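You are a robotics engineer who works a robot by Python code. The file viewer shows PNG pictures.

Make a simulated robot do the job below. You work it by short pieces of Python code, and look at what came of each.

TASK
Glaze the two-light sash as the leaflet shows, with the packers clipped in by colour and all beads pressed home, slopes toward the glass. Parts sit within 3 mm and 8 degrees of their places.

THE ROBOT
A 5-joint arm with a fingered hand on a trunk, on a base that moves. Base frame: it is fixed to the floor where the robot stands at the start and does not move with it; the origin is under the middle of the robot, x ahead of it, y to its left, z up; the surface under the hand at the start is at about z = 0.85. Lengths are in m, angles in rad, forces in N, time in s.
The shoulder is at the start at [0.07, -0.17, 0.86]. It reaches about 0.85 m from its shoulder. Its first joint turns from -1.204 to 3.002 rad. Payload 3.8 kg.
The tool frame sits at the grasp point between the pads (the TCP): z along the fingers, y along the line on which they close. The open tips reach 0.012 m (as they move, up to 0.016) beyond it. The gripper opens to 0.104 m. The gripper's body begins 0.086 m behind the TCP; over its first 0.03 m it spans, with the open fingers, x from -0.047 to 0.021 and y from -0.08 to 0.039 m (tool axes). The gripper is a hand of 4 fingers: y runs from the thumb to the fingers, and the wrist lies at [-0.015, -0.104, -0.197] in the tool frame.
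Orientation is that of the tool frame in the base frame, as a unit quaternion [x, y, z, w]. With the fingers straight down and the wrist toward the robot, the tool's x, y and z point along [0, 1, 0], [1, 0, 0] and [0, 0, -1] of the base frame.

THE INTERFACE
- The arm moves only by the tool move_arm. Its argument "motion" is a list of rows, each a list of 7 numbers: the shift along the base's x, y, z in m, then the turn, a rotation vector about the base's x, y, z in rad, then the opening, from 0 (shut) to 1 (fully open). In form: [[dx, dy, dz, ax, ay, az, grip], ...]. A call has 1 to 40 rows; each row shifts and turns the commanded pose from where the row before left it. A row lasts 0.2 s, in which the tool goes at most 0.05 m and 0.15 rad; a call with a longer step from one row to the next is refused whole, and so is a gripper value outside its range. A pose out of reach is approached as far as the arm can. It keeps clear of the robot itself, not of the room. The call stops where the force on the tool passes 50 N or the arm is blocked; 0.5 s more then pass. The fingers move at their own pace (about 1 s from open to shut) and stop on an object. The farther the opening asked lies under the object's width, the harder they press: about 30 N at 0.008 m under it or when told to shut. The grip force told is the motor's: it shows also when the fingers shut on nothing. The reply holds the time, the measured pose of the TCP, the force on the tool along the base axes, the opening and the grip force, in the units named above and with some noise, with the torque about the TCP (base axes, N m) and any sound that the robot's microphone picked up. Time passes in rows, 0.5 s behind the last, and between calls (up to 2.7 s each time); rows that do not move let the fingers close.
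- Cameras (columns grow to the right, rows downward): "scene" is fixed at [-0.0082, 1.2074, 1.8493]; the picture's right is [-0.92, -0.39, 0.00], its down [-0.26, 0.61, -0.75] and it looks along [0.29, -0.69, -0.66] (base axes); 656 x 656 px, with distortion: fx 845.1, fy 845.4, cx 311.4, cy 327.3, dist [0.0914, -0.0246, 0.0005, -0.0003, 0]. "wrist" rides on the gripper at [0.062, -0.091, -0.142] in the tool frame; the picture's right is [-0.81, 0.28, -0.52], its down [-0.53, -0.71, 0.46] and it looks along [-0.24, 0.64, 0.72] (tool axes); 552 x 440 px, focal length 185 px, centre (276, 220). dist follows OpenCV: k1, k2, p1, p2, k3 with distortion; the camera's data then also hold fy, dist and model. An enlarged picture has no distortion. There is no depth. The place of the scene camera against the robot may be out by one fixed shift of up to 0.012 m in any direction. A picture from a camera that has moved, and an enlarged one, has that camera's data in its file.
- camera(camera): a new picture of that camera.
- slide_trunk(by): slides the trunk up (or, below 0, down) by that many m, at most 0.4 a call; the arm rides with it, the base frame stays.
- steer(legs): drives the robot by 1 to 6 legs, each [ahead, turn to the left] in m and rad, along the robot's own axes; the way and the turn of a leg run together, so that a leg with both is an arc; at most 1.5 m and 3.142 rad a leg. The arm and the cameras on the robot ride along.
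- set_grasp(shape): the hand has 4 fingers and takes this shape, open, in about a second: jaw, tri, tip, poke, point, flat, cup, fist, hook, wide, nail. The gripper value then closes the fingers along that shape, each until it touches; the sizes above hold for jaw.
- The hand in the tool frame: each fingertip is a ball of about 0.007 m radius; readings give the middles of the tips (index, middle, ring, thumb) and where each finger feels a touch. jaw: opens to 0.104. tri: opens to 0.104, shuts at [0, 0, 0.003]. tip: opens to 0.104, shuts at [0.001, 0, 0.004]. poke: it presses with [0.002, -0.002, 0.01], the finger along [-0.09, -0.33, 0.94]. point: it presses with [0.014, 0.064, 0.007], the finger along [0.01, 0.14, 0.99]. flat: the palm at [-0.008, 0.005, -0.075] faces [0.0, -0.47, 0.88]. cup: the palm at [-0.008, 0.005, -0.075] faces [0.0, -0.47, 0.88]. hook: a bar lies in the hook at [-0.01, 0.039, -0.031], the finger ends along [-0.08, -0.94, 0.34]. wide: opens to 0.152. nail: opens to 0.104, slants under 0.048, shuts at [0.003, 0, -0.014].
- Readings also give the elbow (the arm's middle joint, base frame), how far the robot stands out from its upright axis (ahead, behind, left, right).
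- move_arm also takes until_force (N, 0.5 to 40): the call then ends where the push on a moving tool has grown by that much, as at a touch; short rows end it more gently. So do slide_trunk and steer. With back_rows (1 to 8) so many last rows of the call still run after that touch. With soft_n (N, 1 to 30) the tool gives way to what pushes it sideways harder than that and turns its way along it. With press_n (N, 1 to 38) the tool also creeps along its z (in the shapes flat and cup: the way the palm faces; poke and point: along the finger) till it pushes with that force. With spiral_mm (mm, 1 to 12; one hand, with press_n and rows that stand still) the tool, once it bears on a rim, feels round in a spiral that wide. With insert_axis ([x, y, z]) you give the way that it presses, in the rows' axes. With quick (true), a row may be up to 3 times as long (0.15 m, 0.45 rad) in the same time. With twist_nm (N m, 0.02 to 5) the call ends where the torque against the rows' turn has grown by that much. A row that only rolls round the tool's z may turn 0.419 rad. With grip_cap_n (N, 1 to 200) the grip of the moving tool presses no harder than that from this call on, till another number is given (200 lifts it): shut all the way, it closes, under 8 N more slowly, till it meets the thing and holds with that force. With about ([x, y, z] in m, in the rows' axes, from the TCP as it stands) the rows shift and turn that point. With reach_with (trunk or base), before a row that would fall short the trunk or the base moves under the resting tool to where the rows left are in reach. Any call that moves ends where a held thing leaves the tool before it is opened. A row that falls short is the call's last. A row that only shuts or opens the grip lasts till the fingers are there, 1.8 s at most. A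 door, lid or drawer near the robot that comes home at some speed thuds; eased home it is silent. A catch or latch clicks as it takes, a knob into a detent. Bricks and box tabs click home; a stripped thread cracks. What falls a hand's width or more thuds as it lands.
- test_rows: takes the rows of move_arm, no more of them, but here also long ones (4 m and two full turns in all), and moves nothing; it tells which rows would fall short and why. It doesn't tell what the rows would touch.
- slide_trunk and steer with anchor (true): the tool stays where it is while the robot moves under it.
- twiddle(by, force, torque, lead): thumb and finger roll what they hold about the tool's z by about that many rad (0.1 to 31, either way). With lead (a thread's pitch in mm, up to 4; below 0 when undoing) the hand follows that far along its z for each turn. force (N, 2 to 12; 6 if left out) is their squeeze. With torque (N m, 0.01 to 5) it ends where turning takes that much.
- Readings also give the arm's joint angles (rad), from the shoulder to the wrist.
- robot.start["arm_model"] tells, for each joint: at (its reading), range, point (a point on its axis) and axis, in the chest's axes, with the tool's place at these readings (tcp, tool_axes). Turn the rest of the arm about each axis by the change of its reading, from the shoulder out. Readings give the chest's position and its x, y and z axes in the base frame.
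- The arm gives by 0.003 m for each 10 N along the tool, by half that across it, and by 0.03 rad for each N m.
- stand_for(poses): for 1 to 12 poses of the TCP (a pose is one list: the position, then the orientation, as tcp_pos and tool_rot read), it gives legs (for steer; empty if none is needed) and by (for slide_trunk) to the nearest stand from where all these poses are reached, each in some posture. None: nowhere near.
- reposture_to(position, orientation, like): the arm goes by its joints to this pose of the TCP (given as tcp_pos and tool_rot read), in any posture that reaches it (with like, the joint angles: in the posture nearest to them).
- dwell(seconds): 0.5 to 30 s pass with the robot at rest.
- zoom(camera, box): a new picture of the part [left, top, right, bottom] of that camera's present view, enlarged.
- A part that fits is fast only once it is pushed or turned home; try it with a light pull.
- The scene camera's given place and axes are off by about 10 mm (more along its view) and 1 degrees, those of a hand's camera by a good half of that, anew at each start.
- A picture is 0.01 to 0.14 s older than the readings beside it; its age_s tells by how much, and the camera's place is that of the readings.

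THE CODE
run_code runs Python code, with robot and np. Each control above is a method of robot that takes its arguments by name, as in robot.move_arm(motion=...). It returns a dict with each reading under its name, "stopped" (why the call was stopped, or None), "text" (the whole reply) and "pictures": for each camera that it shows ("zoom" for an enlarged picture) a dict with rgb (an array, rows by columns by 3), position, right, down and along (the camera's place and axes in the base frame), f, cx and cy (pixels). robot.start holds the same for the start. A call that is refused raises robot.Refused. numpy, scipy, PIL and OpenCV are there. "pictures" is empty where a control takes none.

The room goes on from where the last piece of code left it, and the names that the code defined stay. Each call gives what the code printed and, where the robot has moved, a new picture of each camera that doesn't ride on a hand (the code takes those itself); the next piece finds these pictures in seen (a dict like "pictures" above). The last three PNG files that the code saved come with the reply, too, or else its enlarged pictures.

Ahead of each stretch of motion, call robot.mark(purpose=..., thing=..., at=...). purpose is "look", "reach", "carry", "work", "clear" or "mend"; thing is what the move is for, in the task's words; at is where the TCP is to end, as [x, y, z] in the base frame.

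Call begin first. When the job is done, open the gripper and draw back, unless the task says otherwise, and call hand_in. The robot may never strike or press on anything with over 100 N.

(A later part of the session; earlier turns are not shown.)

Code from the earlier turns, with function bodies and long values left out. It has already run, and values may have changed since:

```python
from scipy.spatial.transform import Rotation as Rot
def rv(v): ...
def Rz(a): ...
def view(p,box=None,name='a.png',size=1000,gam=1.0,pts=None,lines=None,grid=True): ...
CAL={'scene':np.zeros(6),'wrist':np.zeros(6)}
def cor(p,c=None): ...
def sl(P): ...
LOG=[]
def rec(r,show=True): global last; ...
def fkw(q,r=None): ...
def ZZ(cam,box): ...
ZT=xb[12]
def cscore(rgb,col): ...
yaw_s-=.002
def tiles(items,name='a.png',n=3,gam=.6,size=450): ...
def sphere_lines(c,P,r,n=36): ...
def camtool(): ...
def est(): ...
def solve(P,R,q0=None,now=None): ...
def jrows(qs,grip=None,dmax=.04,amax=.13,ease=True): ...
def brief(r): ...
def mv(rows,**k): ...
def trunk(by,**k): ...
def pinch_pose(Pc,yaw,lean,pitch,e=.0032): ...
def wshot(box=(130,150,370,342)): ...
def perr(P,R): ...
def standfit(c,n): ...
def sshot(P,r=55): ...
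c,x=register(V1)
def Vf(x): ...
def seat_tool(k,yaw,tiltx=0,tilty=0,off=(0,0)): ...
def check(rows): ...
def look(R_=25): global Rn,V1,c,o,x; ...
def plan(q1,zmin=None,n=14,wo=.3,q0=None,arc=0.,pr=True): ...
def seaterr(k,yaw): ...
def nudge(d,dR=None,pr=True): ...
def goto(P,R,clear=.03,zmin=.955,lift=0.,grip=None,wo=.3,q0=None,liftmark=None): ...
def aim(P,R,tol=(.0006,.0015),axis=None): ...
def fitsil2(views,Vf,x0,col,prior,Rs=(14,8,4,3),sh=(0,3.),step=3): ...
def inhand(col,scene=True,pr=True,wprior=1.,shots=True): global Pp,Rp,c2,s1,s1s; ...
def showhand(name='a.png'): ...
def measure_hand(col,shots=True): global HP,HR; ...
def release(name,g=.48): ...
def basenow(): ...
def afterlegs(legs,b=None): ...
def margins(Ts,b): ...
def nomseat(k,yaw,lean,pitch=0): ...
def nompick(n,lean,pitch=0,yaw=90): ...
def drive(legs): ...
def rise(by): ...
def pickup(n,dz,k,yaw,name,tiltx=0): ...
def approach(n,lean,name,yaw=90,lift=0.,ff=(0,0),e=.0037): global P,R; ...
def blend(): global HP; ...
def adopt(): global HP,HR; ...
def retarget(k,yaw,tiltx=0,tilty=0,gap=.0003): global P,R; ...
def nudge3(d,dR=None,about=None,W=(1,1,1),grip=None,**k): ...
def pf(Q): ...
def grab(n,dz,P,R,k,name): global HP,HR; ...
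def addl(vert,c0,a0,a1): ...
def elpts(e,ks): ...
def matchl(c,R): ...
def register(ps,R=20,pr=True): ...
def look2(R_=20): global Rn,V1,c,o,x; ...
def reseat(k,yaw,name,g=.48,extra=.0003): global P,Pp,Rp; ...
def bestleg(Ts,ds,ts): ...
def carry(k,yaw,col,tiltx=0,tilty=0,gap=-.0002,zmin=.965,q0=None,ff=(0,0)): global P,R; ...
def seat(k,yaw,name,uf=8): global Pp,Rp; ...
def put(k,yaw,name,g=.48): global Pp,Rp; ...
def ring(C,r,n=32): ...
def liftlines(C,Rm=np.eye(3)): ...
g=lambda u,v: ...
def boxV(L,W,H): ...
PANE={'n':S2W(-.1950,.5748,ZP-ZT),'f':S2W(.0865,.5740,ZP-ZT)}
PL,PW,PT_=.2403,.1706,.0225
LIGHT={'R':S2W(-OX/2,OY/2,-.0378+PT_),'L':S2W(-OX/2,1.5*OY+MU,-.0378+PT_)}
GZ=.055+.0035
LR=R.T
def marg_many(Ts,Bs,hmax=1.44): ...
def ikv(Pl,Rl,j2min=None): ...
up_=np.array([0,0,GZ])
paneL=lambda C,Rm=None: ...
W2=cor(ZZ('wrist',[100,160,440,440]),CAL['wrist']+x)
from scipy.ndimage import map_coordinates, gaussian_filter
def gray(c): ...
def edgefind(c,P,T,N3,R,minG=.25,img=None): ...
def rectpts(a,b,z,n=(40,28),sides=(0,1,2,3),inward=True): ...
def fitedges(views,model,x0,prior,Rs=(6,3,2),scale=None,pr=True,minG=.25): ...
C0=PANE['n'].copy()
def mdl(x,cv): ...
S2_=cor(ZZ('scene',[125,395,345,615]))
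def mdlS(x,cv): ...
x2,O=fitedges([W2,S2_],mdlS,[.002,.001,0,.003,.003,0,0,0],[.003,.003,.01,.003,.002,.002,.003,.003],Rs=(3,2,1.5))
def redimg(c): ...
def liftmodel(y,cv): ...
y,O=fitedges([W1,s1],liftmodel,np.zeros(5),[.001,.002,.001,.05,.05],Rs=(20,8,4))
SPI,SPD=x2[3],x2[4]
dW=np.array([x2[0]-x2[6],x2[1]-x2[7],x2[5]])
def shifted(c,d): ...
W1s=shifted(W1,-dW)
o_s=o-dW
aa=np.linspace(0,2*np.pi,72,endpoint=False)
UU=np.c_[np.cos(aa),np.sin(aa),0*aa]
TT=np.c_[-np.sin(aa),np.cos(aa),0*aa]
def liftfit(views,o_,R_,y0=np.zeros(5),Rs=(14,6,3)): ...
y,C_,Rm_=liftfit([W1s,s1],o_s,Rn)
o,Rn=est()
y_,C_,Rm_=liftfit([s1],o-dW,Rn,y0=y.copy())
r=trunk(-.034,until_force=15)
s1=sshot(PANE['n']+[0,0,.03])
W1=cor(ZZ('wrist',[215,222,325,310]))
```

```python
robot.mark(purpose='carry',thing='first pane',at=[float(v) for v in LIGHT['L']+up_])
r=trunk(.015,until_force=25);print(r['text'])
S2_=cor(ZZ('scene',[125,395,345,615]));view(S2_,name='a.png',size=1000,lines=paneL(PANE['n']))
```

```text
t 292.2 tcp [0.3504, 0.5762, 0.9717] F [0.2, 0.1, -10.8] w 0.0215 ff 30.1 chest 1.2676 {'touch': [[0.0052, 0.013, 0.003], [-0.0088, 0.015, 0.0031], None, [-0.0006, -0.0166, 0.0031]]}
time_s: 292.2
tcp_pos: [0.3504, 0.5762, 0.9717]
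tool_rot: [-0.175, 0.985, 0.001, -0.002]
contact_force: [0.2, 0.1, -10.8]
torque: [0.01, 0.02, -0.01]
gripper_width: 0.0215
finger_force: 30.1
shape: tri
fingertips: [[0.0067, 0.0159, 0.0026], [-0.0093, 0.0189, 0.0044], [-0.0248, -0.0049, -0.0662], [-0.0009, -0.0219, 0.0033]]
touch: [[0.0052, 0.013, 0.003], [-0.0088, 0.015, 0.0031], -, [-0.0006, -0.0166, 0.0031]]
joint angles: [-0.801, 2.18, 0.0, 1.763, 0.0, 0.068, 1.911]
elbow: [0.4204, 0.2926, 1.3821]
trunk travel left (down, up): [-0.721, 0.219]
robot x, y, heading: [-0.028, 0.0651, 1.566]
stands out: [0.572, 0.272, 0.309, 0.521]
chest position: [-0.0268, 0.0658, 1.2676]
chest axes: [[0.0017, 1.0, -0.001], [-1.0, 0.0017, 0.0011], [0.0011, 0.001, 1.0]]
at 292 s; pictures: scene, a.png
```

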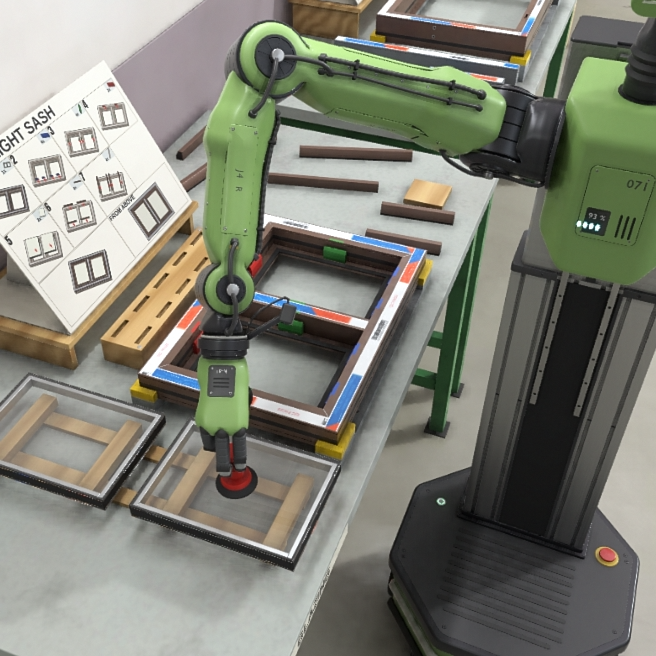

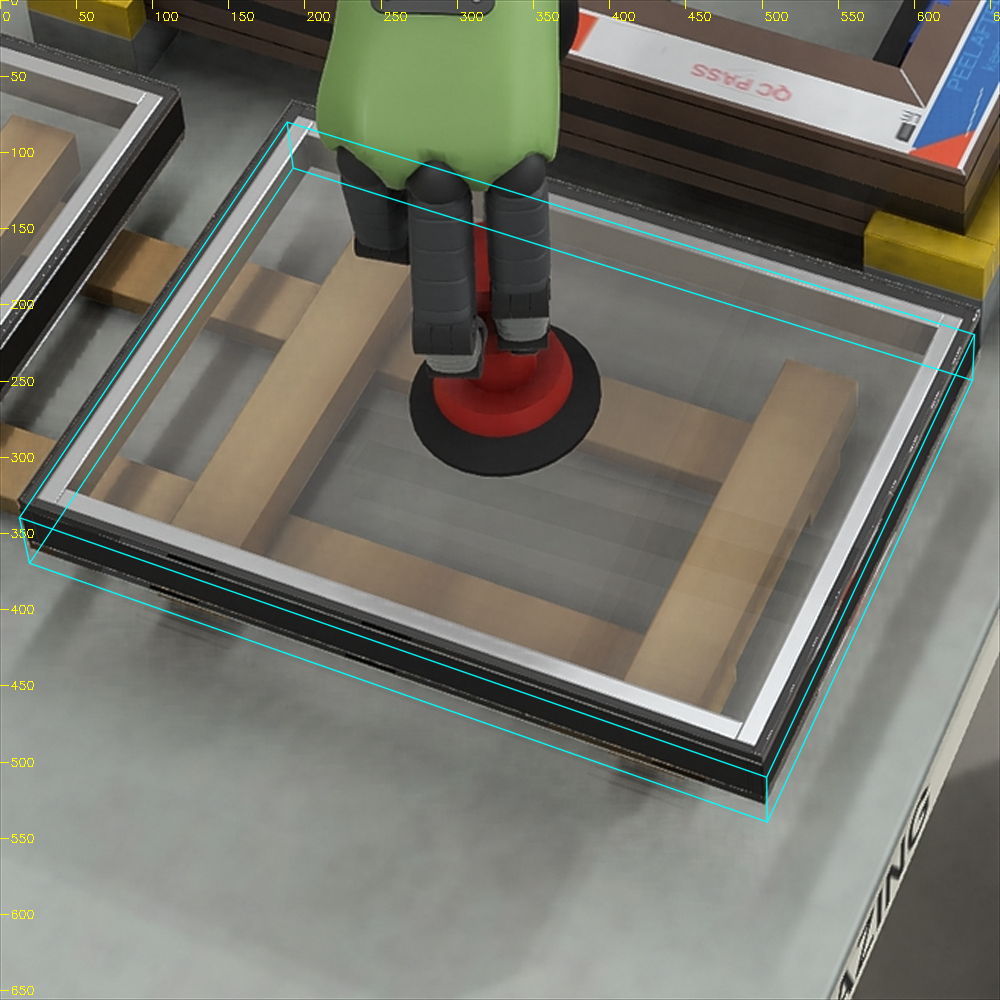

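```python
def panefit(views,C,Rm,prior=(.004,.004,.004,.02,.02,.02),Rs=(8,4,2),scale=None,outer=False):
    P,T,N,S=rectpts(PL/2-SPI,PW/2-SPI,-SPD)
    def model(x,cv):
        R_=rv(x[3:6])@Rm;return C+x[:3]+P@R_.T,T@R_.T,N@R_.T
    x_,O=fitedges(views,model,np.zeros(6),prior,Rs=Rs,scale=scale);return C+x_[:3],rv(x_[3:6])@Rm,O
def wpane():
    return [cor(ZZ('wrist',b_),CAL['wrist']+x) for b_ in ([90,160,310,335],[170,265,390,440])]
Ws=[shifted(cor(ZZ('wrist',b_)),-dW+[0,-.00045,0]) for b_ in ([90,160,310,335],[170,265,390,440])];o,Rn=camtool();o=o-dW+[0,-.00045,0]
Cp,Rp_,O=panefit(Ws+[S2_],PANE['n']+[0,0,.012],Rz(yaw_s));print((Cp-PANE['n'])*1e3,np.degrees(Rot.from_matrix(Rp_@Rz(yaw_s).T).as_rotvec()))
PH,PR=Rn.T@(Cp-o),Rn.T@Rp_;print(PH)
trunk(.05)
drive([(-.25,0)])
c=look2();print(o)
view(c,name='a.png',size=1000,lines=paneL(o+Rn@PH,Rn@PR))
```

```text
inliers [20, 53, 115] of [67, 55, 122] sd [0.06 0.03 0.08 0.91 0.67 0.45]
[-0.2913 -0.7584  9.9496] [-1.045   1.4291 -1.0141]
[-0.0014 -0.0007  0.0606]
t 293.6 tcp [0.3515, 0.5767, 1.0221] F [0.1, -0.2, -9.8] w 0.0208 ff 30.3 chest 1.3189 {'touch': [[0.0055, 0.0141, 0.0037], [-0.0096, 0.0164, 0.0046], None, [-0.0006, -0.0169, 0.004]]}
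t 296.0 tcp [0.351, 0.3244, 1.0216] F [0.3, 0.1, -10.1] w 0.0196 ff 30.1 chest 1.3206 {'touch': [[0.0057, 0.0135, 0.0044], [-0.0064, 0.0176, 0.0045], None, [-0.0028, -0.0155, 0.0038]]}
base [-0.0277 -0.1848 89.8342]
reg pts 29 lines 130 rms 0.84 off mm [-2.4609 -0.9109 -1.3875] mrad [ 0.014  -8.4517  1.9819]
[0.3494 0.3237 1.0219]
at 297 s; pictures: scene, a.png
```

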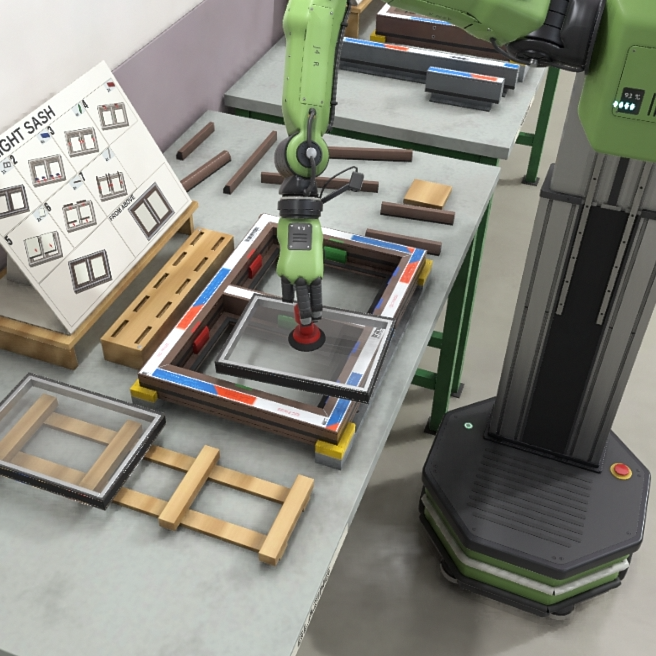

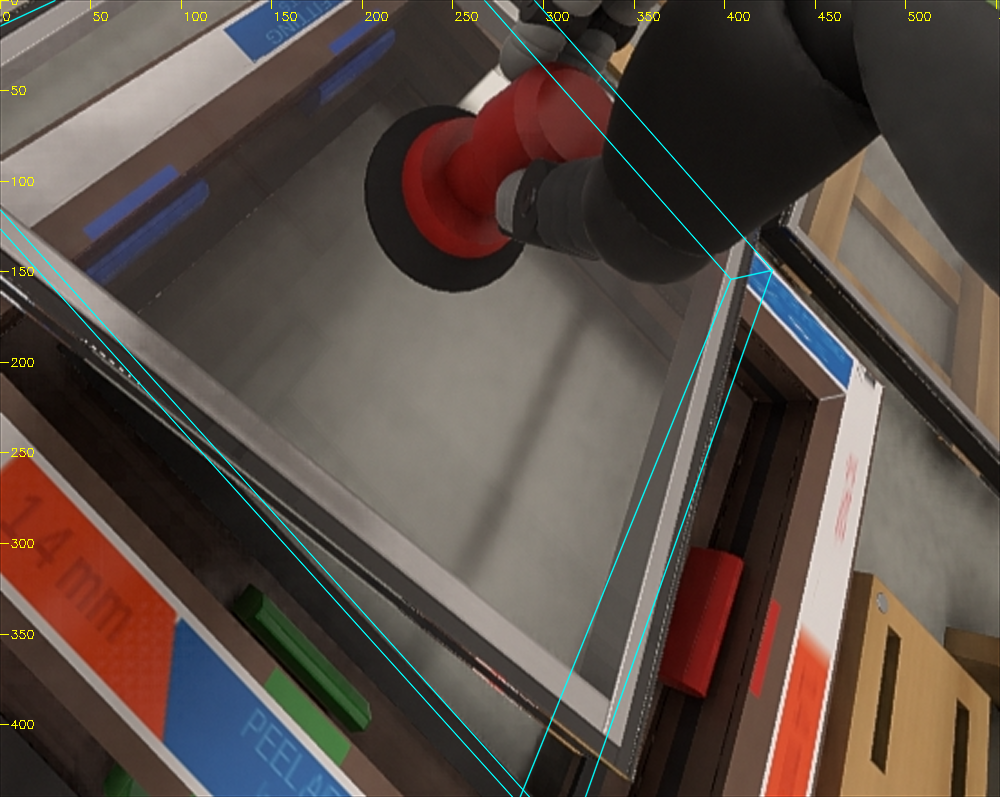

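```python
print(last['text'])
def spane(C,r=110):
    return sshot(C,r)
S3=spane(o+Rn@PH);Ws=wpane()
best=None
for a_ in np.radians([4,7,10,13]):
    Cq,Rq,O=panefit([S3],o+Rn@PH,Rz(a_)@Rz(yaw_s),Rs=(10,5,2))
    print(np.degrees(a_),(Cq-o-Rn@PH)*1e3,np.degrees(Rot.from_matrix(Rq@Rz(yaw_s).T).as_rotvec()))
view(S3,name='a.png',size=1000)
W1=cor(ZZ('wrist',[215,200,335,310]));view(W1,name='b.png',size=900,gam=.8)
```

```text
time_s: 296.0
tcp_pos: [0.351, 0.3244, 1.0216]
tool_rot: [-0.175, 0.985, 0.002, -0.002]
contact_force: [0.3, 0.1, -10.1]
torque: [-0.01, 0.03, 0.0]
gripper_width: 0.0196
finger_force: 30.1
shape: tri
fingertips: [[0.0093, 0.0141, 0.0047], [-0.0074, 0.0215, 0.0041], [-0.0248, -0.0049, -0.0662], [-0.0027, -0.0207, 0.0027]]
touch: [[0.0057, 0.0135, 0.0044], [-0.0064, 0.0176, 0.0045], -, [-0.0028, -0.0155, 0.0038]]
joint angles: [-0.799, 2.178, 0.0, 1.761, 0.0, 0.07, 1.909]
elbow: [0.4224, 0.0409, 1.434]
trunk travel left (down, up): [-0.772, 0.168]
robot x, y, heading: [-0.0292, -0.1847, 1.571]
stands out: [0.572, 0.272, 0.309, 0.521]
chest position: [-0.0277, -0.1848, 1.3206]
chest axes: [[0.0029, 1.0, -0.0018], [-1.0, 0.0029, 0.0011], [0.0011, 0.0018, 1.0]]
inliers [125] of [125] sd [0.2  0.53 0.52 0.88 1.29 1.05]
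4.0 [ 0.7093 -1.4761  0.6261] [-0.7894  1.7966  3.9754]
inliers [125] of [125] sd [0.2  0.53 0.52 0.87 1.29 1.05]
7.0 [ 0.7185 -1.5057  0.5975] [-0.7901  1.7898  3.9822]
inliers [76] of [106] sd [0.45 1.09 1.07 1.38 2.77 2.41]
10.0 [-0.2346  0.3181  2.534 ] [-0.5799 -1.0001  6.7665]
inliers [26] of [59] sd [0.54 1.18 1.19 2.05 4.82 4.35]
13.0 [ 0.3208 -1.0393  0.1979] [-0.6472 -1.9236 10.6227]
Traceback (most recent call last):
  File "code122", line 10, in <module>
    W1=cor(ZZ('wrist',[215,200,335,310]));view(W1,name='b.png',size=900,gam=.8)
           ~~^^^^^^^^^^^^^^^^^^^^^^^^^^^
  File "code32", line 4, in ZZ
    def ZZ(cam,box): return tag(Z(cam,[int(b) for b in box]),cam)
                            ~~~^^^^^^^^^^^^^^^^^^^^^^^^^^^^^^^^^^
  File "code32", line 3, in tag
    p['cam']=cam;p['tp']=np.array(last['tcp_pos']);p['tR']=Rq(last['tool_rot']);p['tips']=np.array(last['fingertips']);return p
                                                           ~~^^^^^^^^^^^^^^^^^^
TypeError: 'numpy.ndarray' object is not callable
at 297 s; pictures: a.png
```

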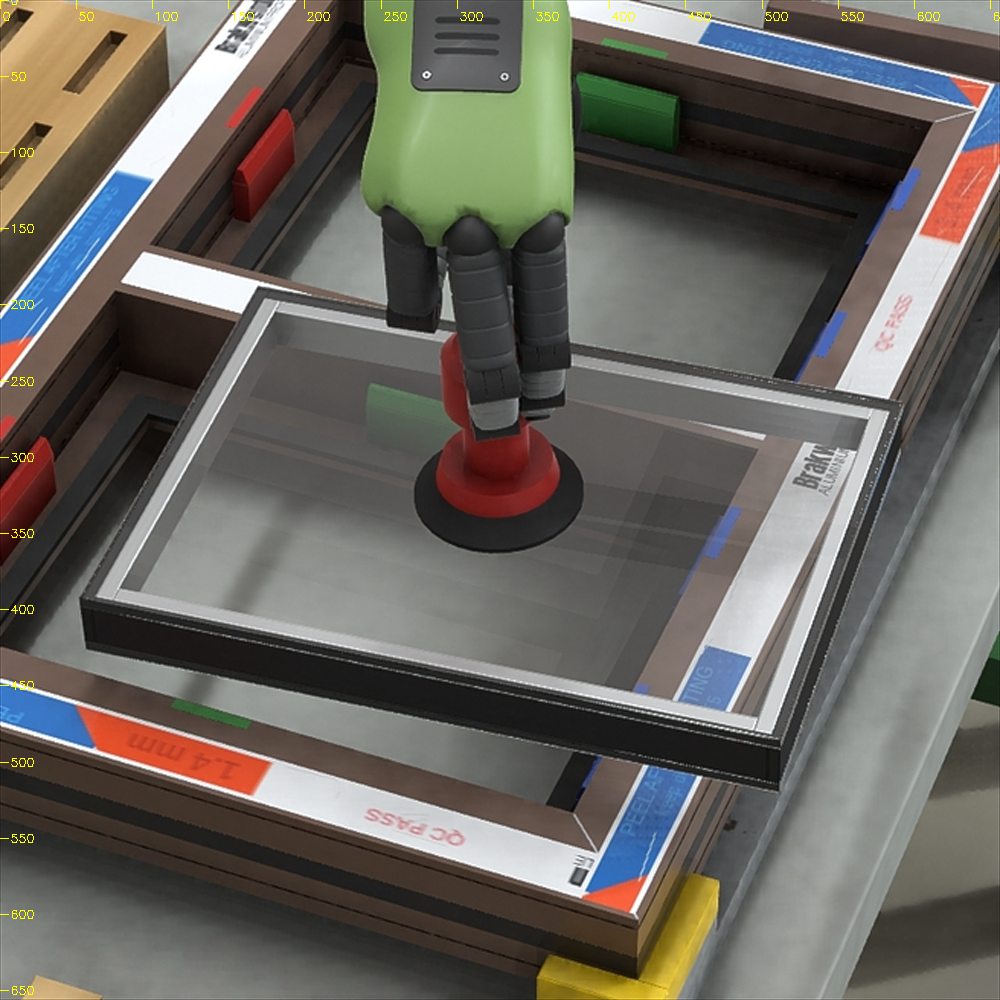

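```python
def Rq(q): return Rot.from_quat(q).as_matrix()
def panenow(C=None,Rm=None,reg=True,Rs=(10,5,2),show=True):
    global PH,PR,Cp,Rp_,S3,Ws,o,Rn
    if reg: look2()
    else: o,Rn=est()
    C=o+Rn@PH if C is None else C;Rm=Rn@PR if Rm is None else Rm
    S3=sshot(C,110);Cs,Rs_,O=panefit([S3],C,Rm,Rs=Rs)
    Ws=wpane();Cw,Rw,O=panefit(Ws,Cs,Rs_,Rs=Rs)
    Cp,Rp_,O=panefit(Ws+[S3],(Cs+Cw)/2,Rs_,Rs=(4,2))
    f=lambda C_,R_:(np.round(sl(C_)*1e3-sl(TGT)*1e3,2),np.round(np.degrees(Rot.from_matrix(R_@Rz(yaw_s).T).as_rotvec()),2))
    print('scene',*f(Cs,Rs_));print('wrist',*f(Cw,Rw));print('both ',*f(Cp,Rp_))
    PH,PR=Rn.T@(Cp-o),Rn.T@Rp_
    if show:
        view(S3,name='a.png',size=1000,lines=paneL(Cp,Rp_));view(Ws[0],name='b.png',size=900,lines=paneL(Cp,Rp_),gam=.8);view(Ws[1],name='c.png',size=900,lines=paneL(Cp,Rp_),gam=.8)
TGT=LIGHT['L']
panenow(Rm=Rz(yaw_s+.07))
```

```text
reg pts 29 lines 134 rms 0.38 off mm [-2.2693 -1.6052 -1.7249] mrad [-2.454  -5.159   0.6907]
inliers [125] of [125] sd [0.2  0.53 0.52 0.88 1.29 1.05]
inliers [66, 54] of [67, 54] sd [0.14 0.03 0.09 1.65 2.04 0.47]
inliers [19, 54, 125] of [30, 54, 125] sd [0.05 0.03 0.06 0.71 0.62 0.38]
scene [-68.43   5.03  59.19] [-0.79  1.79  3.98]
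wrist [-68.46   5.99  58.23] [-0.56  1.15  3.84]
both  [-68.68   5.79  59.93] [-0.75  1.86  3.91]
at 297 s; pictures: a.png, b.png, c.png
```

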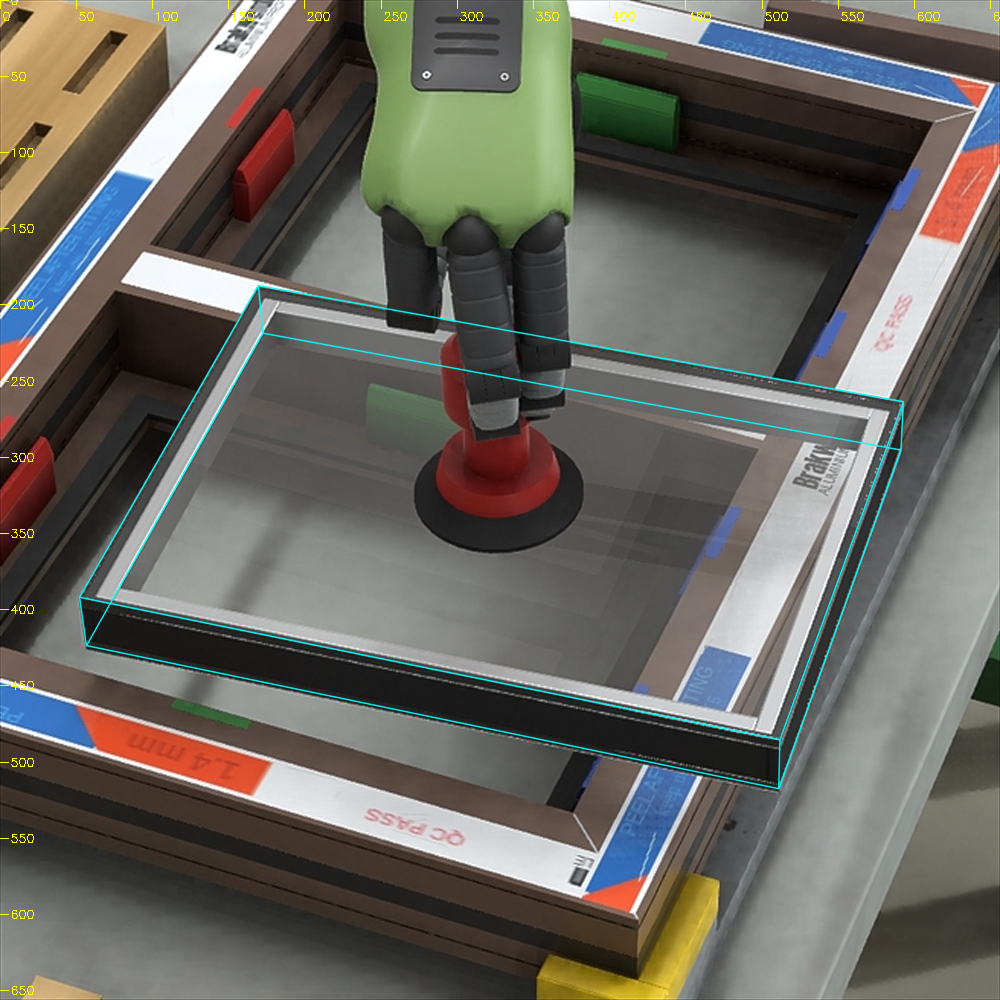

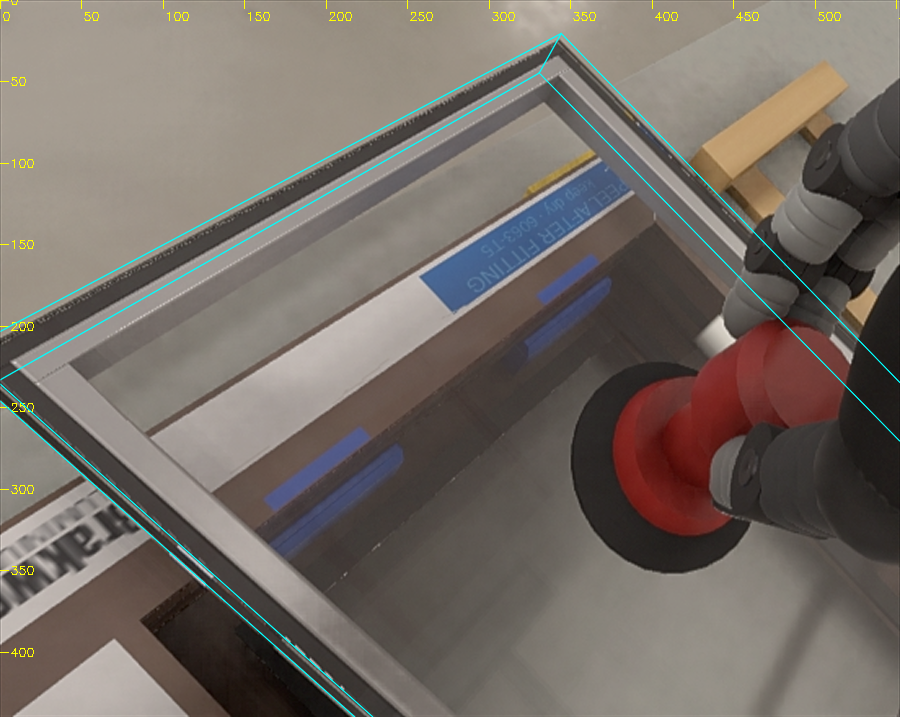

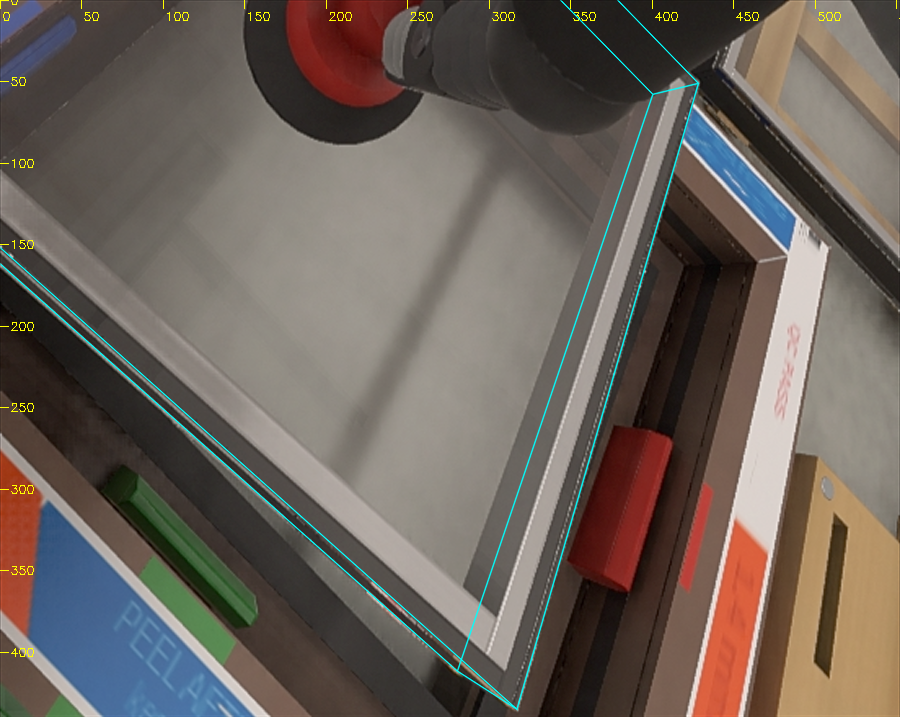

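```python
def pane_tool(C,Rm=None):
    Rm=Rz(yaw_s) if Rm is None else Rm;R_=Rm@PR.T;return C-R_@PH,R_
def panepath(qs):
    out=[]
    for q_ in qs:
        p_,r_=fkw(q_);out.append((p_+r_@PH+boxV(PL,PW,PT_)@(r_@PR).T)[:,2].min())
    return np.array(out)
Pt_,Rt_=pane_tool(TGT)
q,dh=solve(Pt_,Rt_);print(q,dh,np.degrees(Rot.from_matrix(Rt_@Rn.T).as_rotvec()))
qs=plan(q,wo=1.5);print(panepath(qs))
rows,path=jrows(qs,dmax=.012,amax=.03);check(rows);print(len(rows))
assert panepath(qs).min()>ZT+.008
mv(rows)
o,Rn=est();zc=(o+Rn@PH)[2];print(zc)
trunk(TGT[2]+.030-zc)
```

```text
[-0.8486  2.0742  1.6137  0.1245  1.8318] -0.03736884777582335 [ 0.7495 -1.8576 -3.9149]
plan: turn-off 0.0 deg, max tilt 1.9, zmin 1.001, step max 0.01 mean 0.01, side 0.000
[0.9349 0.9331 0.9315 0.9299 0.9284 0.927  0.9257 0.9245 0.9232 0.9221 0.921  0.92   0.919  0.9181]
8
Traceback (most recent call last):
  File "code124", line 12, in <module>
    assert panepath(qs).min()>ZT+.008
           ^^^^^^^^^^^^^^^^^^^^^^^^^^
AssertionError
at 297 s; pictures: scene
```

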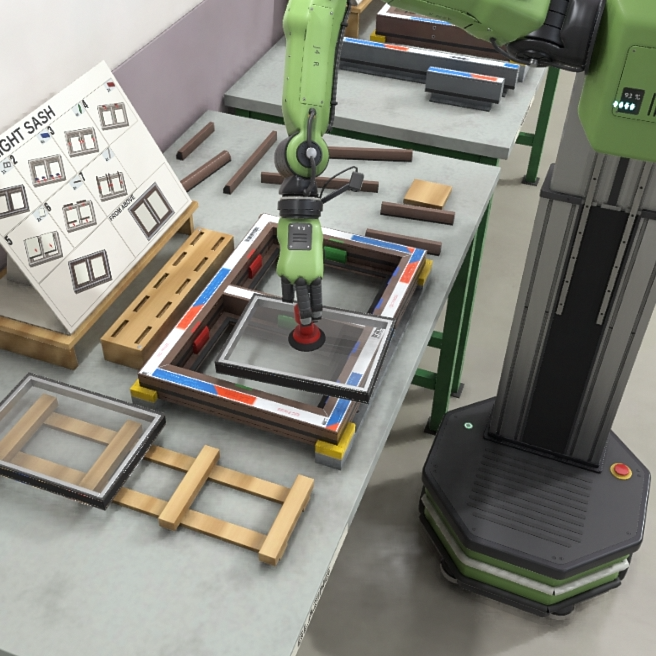

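```python
panenow()
```

```text
reg pts 29 lines 134 rms 0.38 off mm [-2.2687 -1.6059 -1.7228] mrad [-2.4392 -5.1494  0.7038]
inliers [125] of [125] sd [0.21 0.53 0.52 0.89 1.29 1.05]
inliers [66, 54] of [67, 54] sd [0.14 0.03 0.09 1.65 2.05 0.47]
inliers [19, 54, 125] of [30, 54, 125] sd [0.05 0.03 0.06 0.71 0.62 0.38]
scene [-68.45   5.1   59.25] [-0.79  1.8   3.98]
wrist [-68.46   5.99  58.23] [-0.56  1.15  3.84]
both  [-68.68   5.79  59.92] [-0.75  1.86  3.92]
at 297 s; pictures: a.png, b.png, c.png
```

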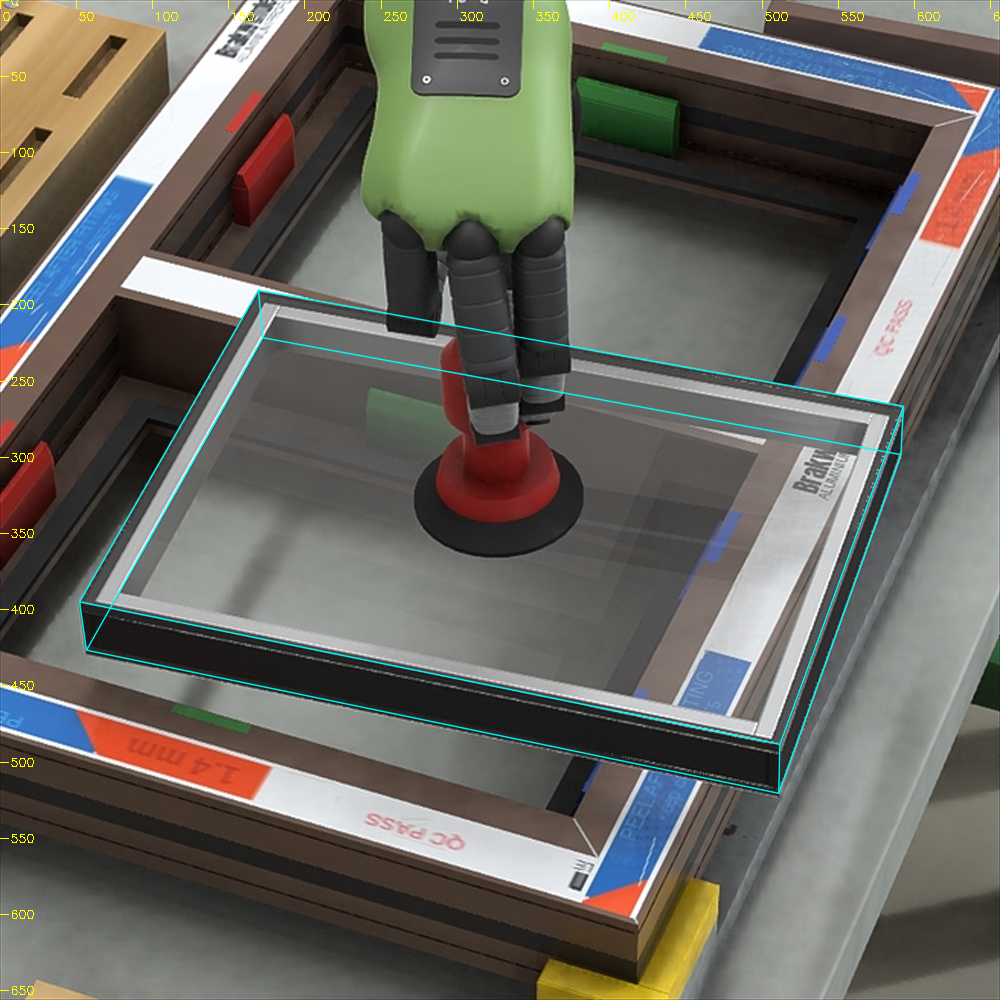

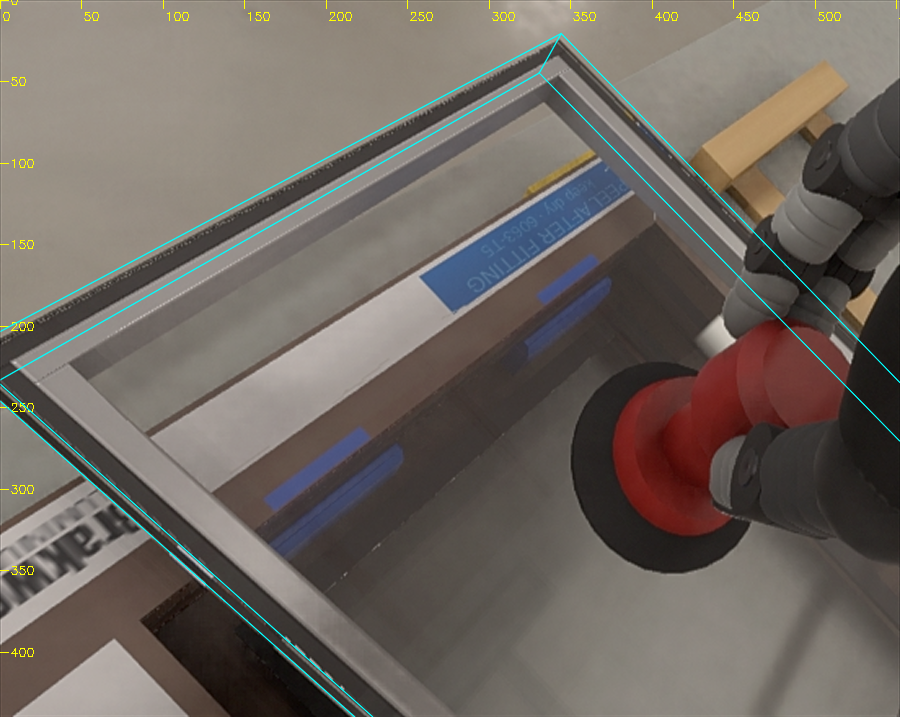

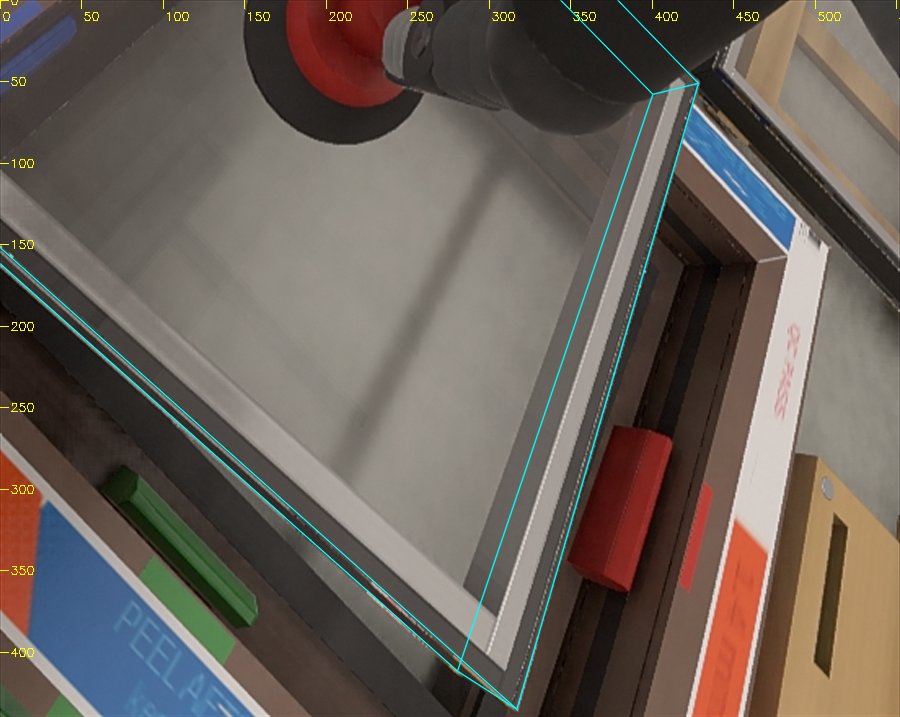

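```python
trunk(.012)
Pt_,Rt_=pane_tool(TGT)
q,dh=solve(Pt_,Rt_);qs=plan(q,wo=1.5);print(panepath(qs))
rows,path=jrows(qs,dmax=.012,amax=.03);check(rows);print(len(rows))
assert panepath(qs).min()>ZT+.008
mv(rows)
panenow()
```

```text
t 298.2 tcp [0.3521, 0.324, 1.0356] F [1.1, -0.1, -9.4] w 0.0179 ff 30.5 chest 1.3343 {'touch': [[0.0066, 0.0126, 0.0041], [-0.0048, 0.0159, 0.0039], None, [-0.0003, -0.0174, 0.0031]]}
plan: turn-off 0.0 deg, max tilt 2.0, zmin 1.013, step max 0.01 mean 0.01, side 0.000
[0.9467 0.945  0.9434 0.9419 0.9404 0.9391 0.9378 0.9367 0.9356 0.9345 0.9334 0.9325 0.9315 0.9306]
8
t 301.2 tcp [0.4153, 0.3185, 1.0126] F [0.2, -0.5, -9.1] w 0.0191 ff 29.9 chest 1.3343 {'touch': [[0.0075, 0.0095, 0.0036], [-0.0083, 0.0168, 0.0036], None, [-0.0006, -0.0157, 0.0024]]}
reg pts 28 lines 114 rms 0.78 off mm [-0.5406 -0.6618 -0.8618] mrad [3.737 1.726 2.311]
inliers [28] of [47] sd [0.82 1.82 1.79 3.24 3.34 3.71]
inliers [17, 12] of [26, 14] sd [0.41 0.07 0.3  4.78 6.63 1.15]
inliers [9, 5, 30] of [18, 8, 45] sd [0.16 0.13 0.13 1.74 1.57 1.63]
scene [-1.25  0.36 52.29] [ 0.26  1.34 -1.13]
wrist [-1.03  0.7  54.35] [1.44 2.59 0.45]
both  [-2.05  0.99 53.52] [ 0.59  1.11 -1.04]
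at 302 s; pictures: scene, a.png, b.png, c.png
```

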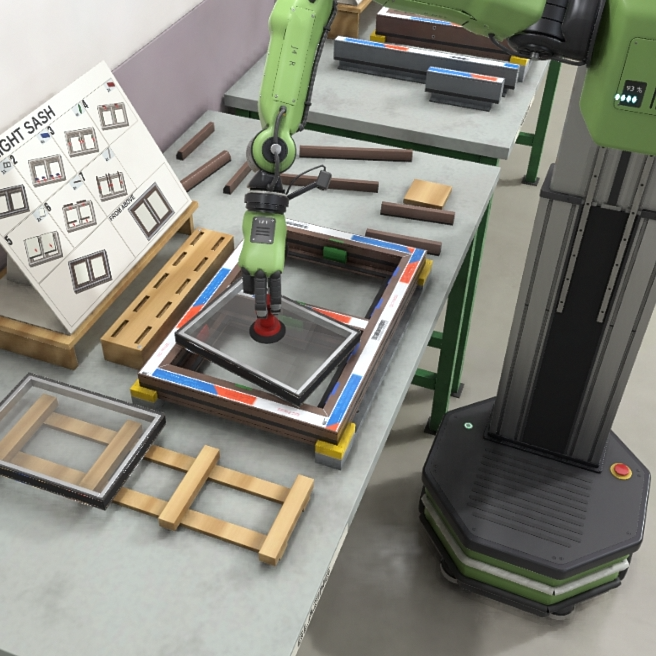

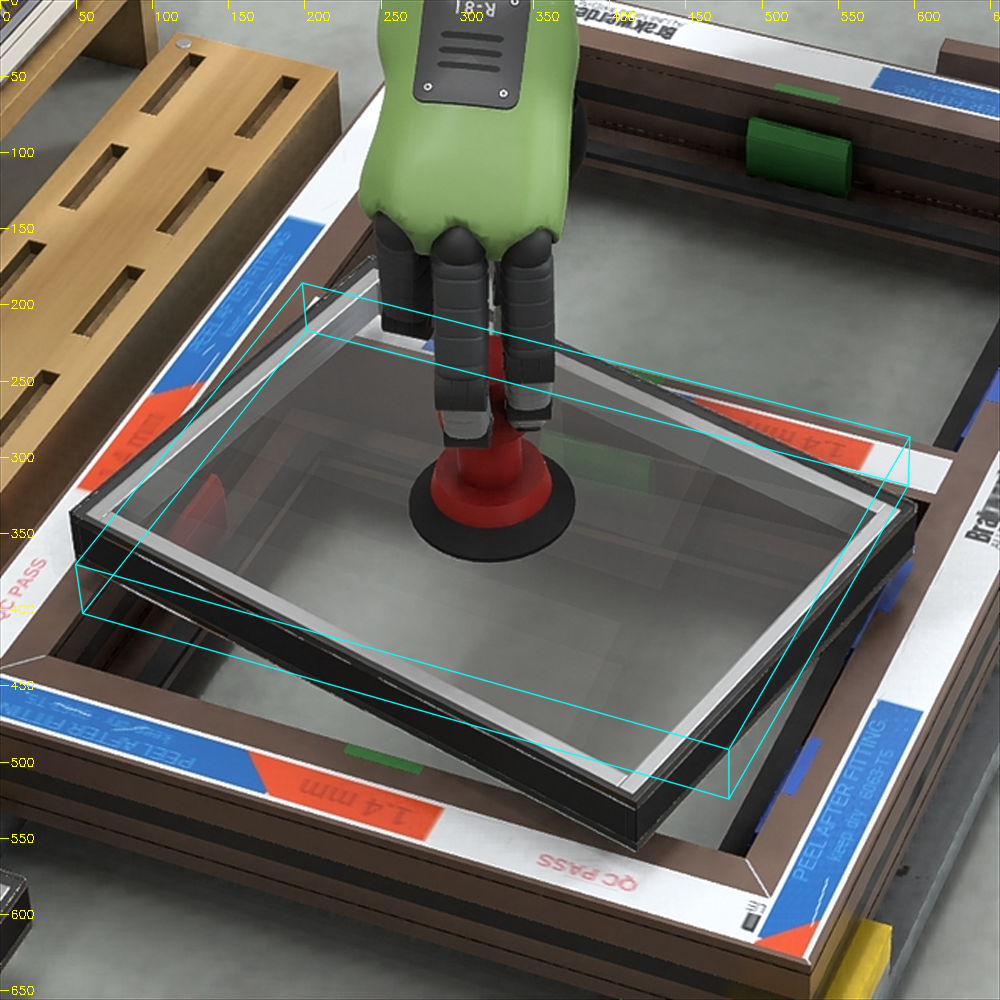

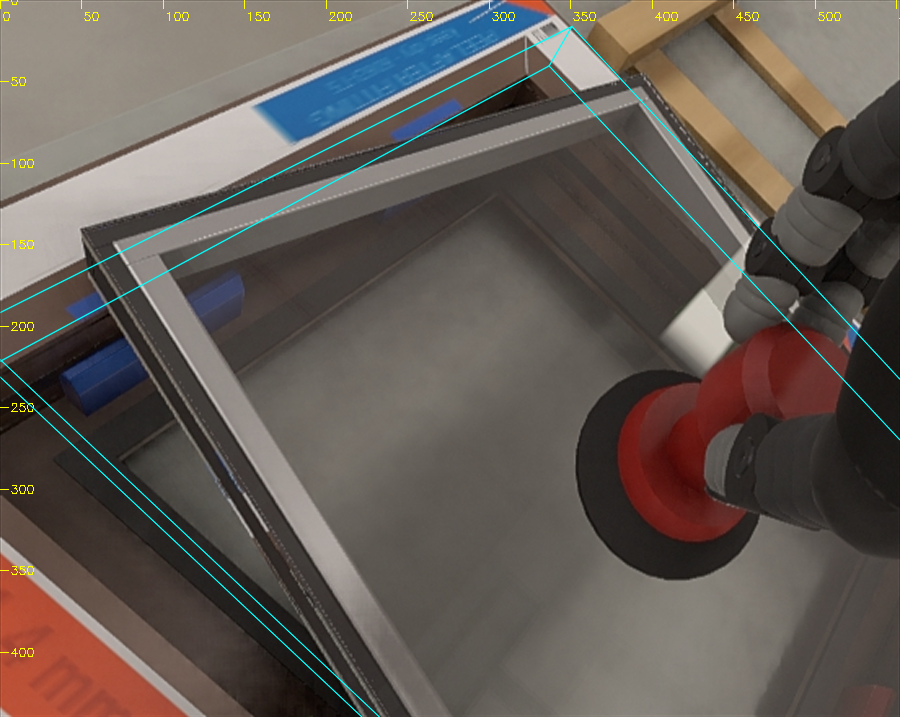

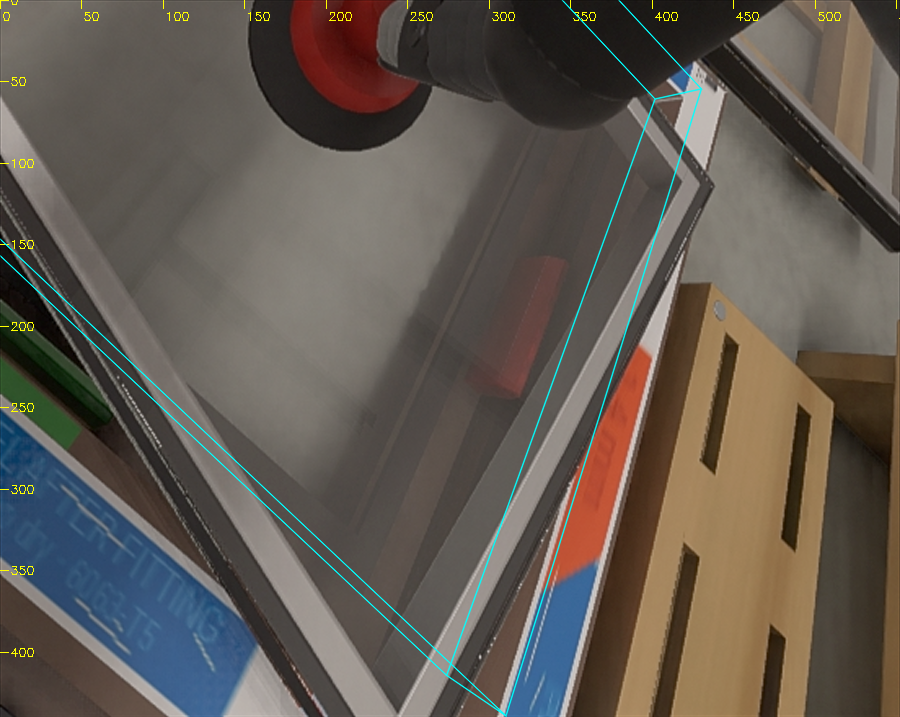

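```python
print(last['text'])
for L_ in LOG[-9:]: print(L_['time_s'],L_['gripper_width'],L_['fingertips'][0],L_['fingertips'][1],L_['fingertips'][3])
def panescan(S,C,angs=np.arange(-40,41,2.)):
    P,T,N,_=rectpts(PL/2-SPI,PW/2-SPI,-SPD);sc_=[]
    for a_ in angs:
        R_=Rz(yaw_s+np.radians(a_));ok,uv,n=edgefind(S,C+P@R_.T,T@R_.T,N@R_.T,9,.8);sc_.append(ok.sum())
    a_=angs[np.argmax(sc_)];return panefit([S],C,Rz(yaw_s+np.radians(a_)),Rs=(12,6,3,2))[:2]
def rep(C_,R_): return np.round(sl(C_)*1e3-sl(TGT)*1e3,1),np.round(np.degrees(Rot.from_matrix(R_@Rz(yaw_s).T).as_rotvec()),2)
Cn=TGT+[0,0,.053]
print('before',*rep(*panescan(S3,Cn)))
S4=sshot(Cn,110);Cs,Rs_=panescan(S4,Cn);print('now',*rep(Cs,Rs_))
view(S4,name='a.png',size=1000,lines=paneL(Cs,Rs_))
W1=cor(ZZ('wrist',[215,200,335,310]));view(W1,name='b.png',size=900,gam=.7)
s1=sshot(Cn+[0,0,.06]);view(s1,name='c.png',size=900,gam=.7)
```

```text
time_s: 301.2
tcp_pos: [0.4153, 0.3185, 1.0126]
tool_rot: [-0.141, 0.99, 0.004, 0.015]
contact_force: [0.2, -0.5, -9.1]
torque: [-0.03, 0.06, -0.02]
gripper_width: 0.0191
finger_force: 29.9
shape: tri
fingertips: [[0.0102, 0.0132, 0.0034], [-0.0085, 0.0206, 0.0043], [-0.0248, -0.0049, -0.0662], [0.0006, -0.0191, 0.003]]
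touch: [[0.0075, 0.0095, 0.0036], [-0.0083, 0.0168, 0.0036], -, [-0.0006, -0.0157, 0.0024]]
joint angles: [-0.852, 2.077, 0.0, 1.62, 0.0, 0.12, 1.834]
elbow: [0.4394, 0.0278, 1.4199]
joints allow a turn about the tool's z of: [0.0, 0.0]
trunk travel left (down, up): [-0.784, 0.156]
robot x, y, heading: [-0.0292, -0.1847, 1.571]
stands out: [0.566, 0.272, 0.309, 0.551]
chest position: [-0.0272, -0.1851, 1.3343]
chest axes: [[0.0029, 1.0, -0.0011], [-1.0, 0.0029, 0.0009], [0.0009, 0.0011, 1.0]]
285.1 0.0217 [0.0074, 0.0177, 0.0042] [-0.0098, 0.0199, 0.0043] [0.0004, -0.0214, 0.0029]
287.7 0.021 [0.0074, 0.0177, 0.0042] [-0.0098, 0.0199, 0.0043] [0.0004, -0.0214, 0.0029]
288.2 0.021 [0.0069, 0.0165, 0.0038] [-0.0098, 0.0199, 0.0043] [-0.001, -0.0205, 0.0032]
290.7 0.0215 [0.0067, 0.0159, 0.0026] [-0.0095, 0.0188, 0.0027] [-0.0009, -0.0219, 0.0033]
292.2 0.0215 [0.0067, 0.0159, 0.0026] [-0.0093, 0.0189, 0.0044] [-0.0009, -0.0219, 0.0033]
293.6 0.0208 [0.0085, 0.0167, 0.0049] [-0.0107, 0.0205, 0.004] [-0.0009, -0.0208, 0.003]
296.0 0.0196 [0.0093, 0.0141, 0.0047] [-0.0074, 0.0215, 0.0041] [-0.0027, -0.0207, 0.0027]
298.2 0.0179 [0.0106, 0.0138, 0.0037] [-0.0054, 0.0203, 0.0041] [0.0003, -0.0216, 0.0031]
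301.2 0.0191 [0.0102, 0.0132, 0.0034] [-0.0085, 0.0206, 0.0043] [0.0006, -0.0191, 0.003]
inliers [122] of [123] sd [0.35 0.74 0.74 1.38 1.07 1.  ]
before [ 0.6  1.  49. ] [ -1.39  -0.59 -12.94]
inliers [122] of [124] sd [0.35 0.74 0.74 1.38 1.07 1.  ]
now [ 0.6  1.  49. ] [ -1.39  -0.59 -12.94]
at 302 s; pictures: a.png, b.png, c.png
```

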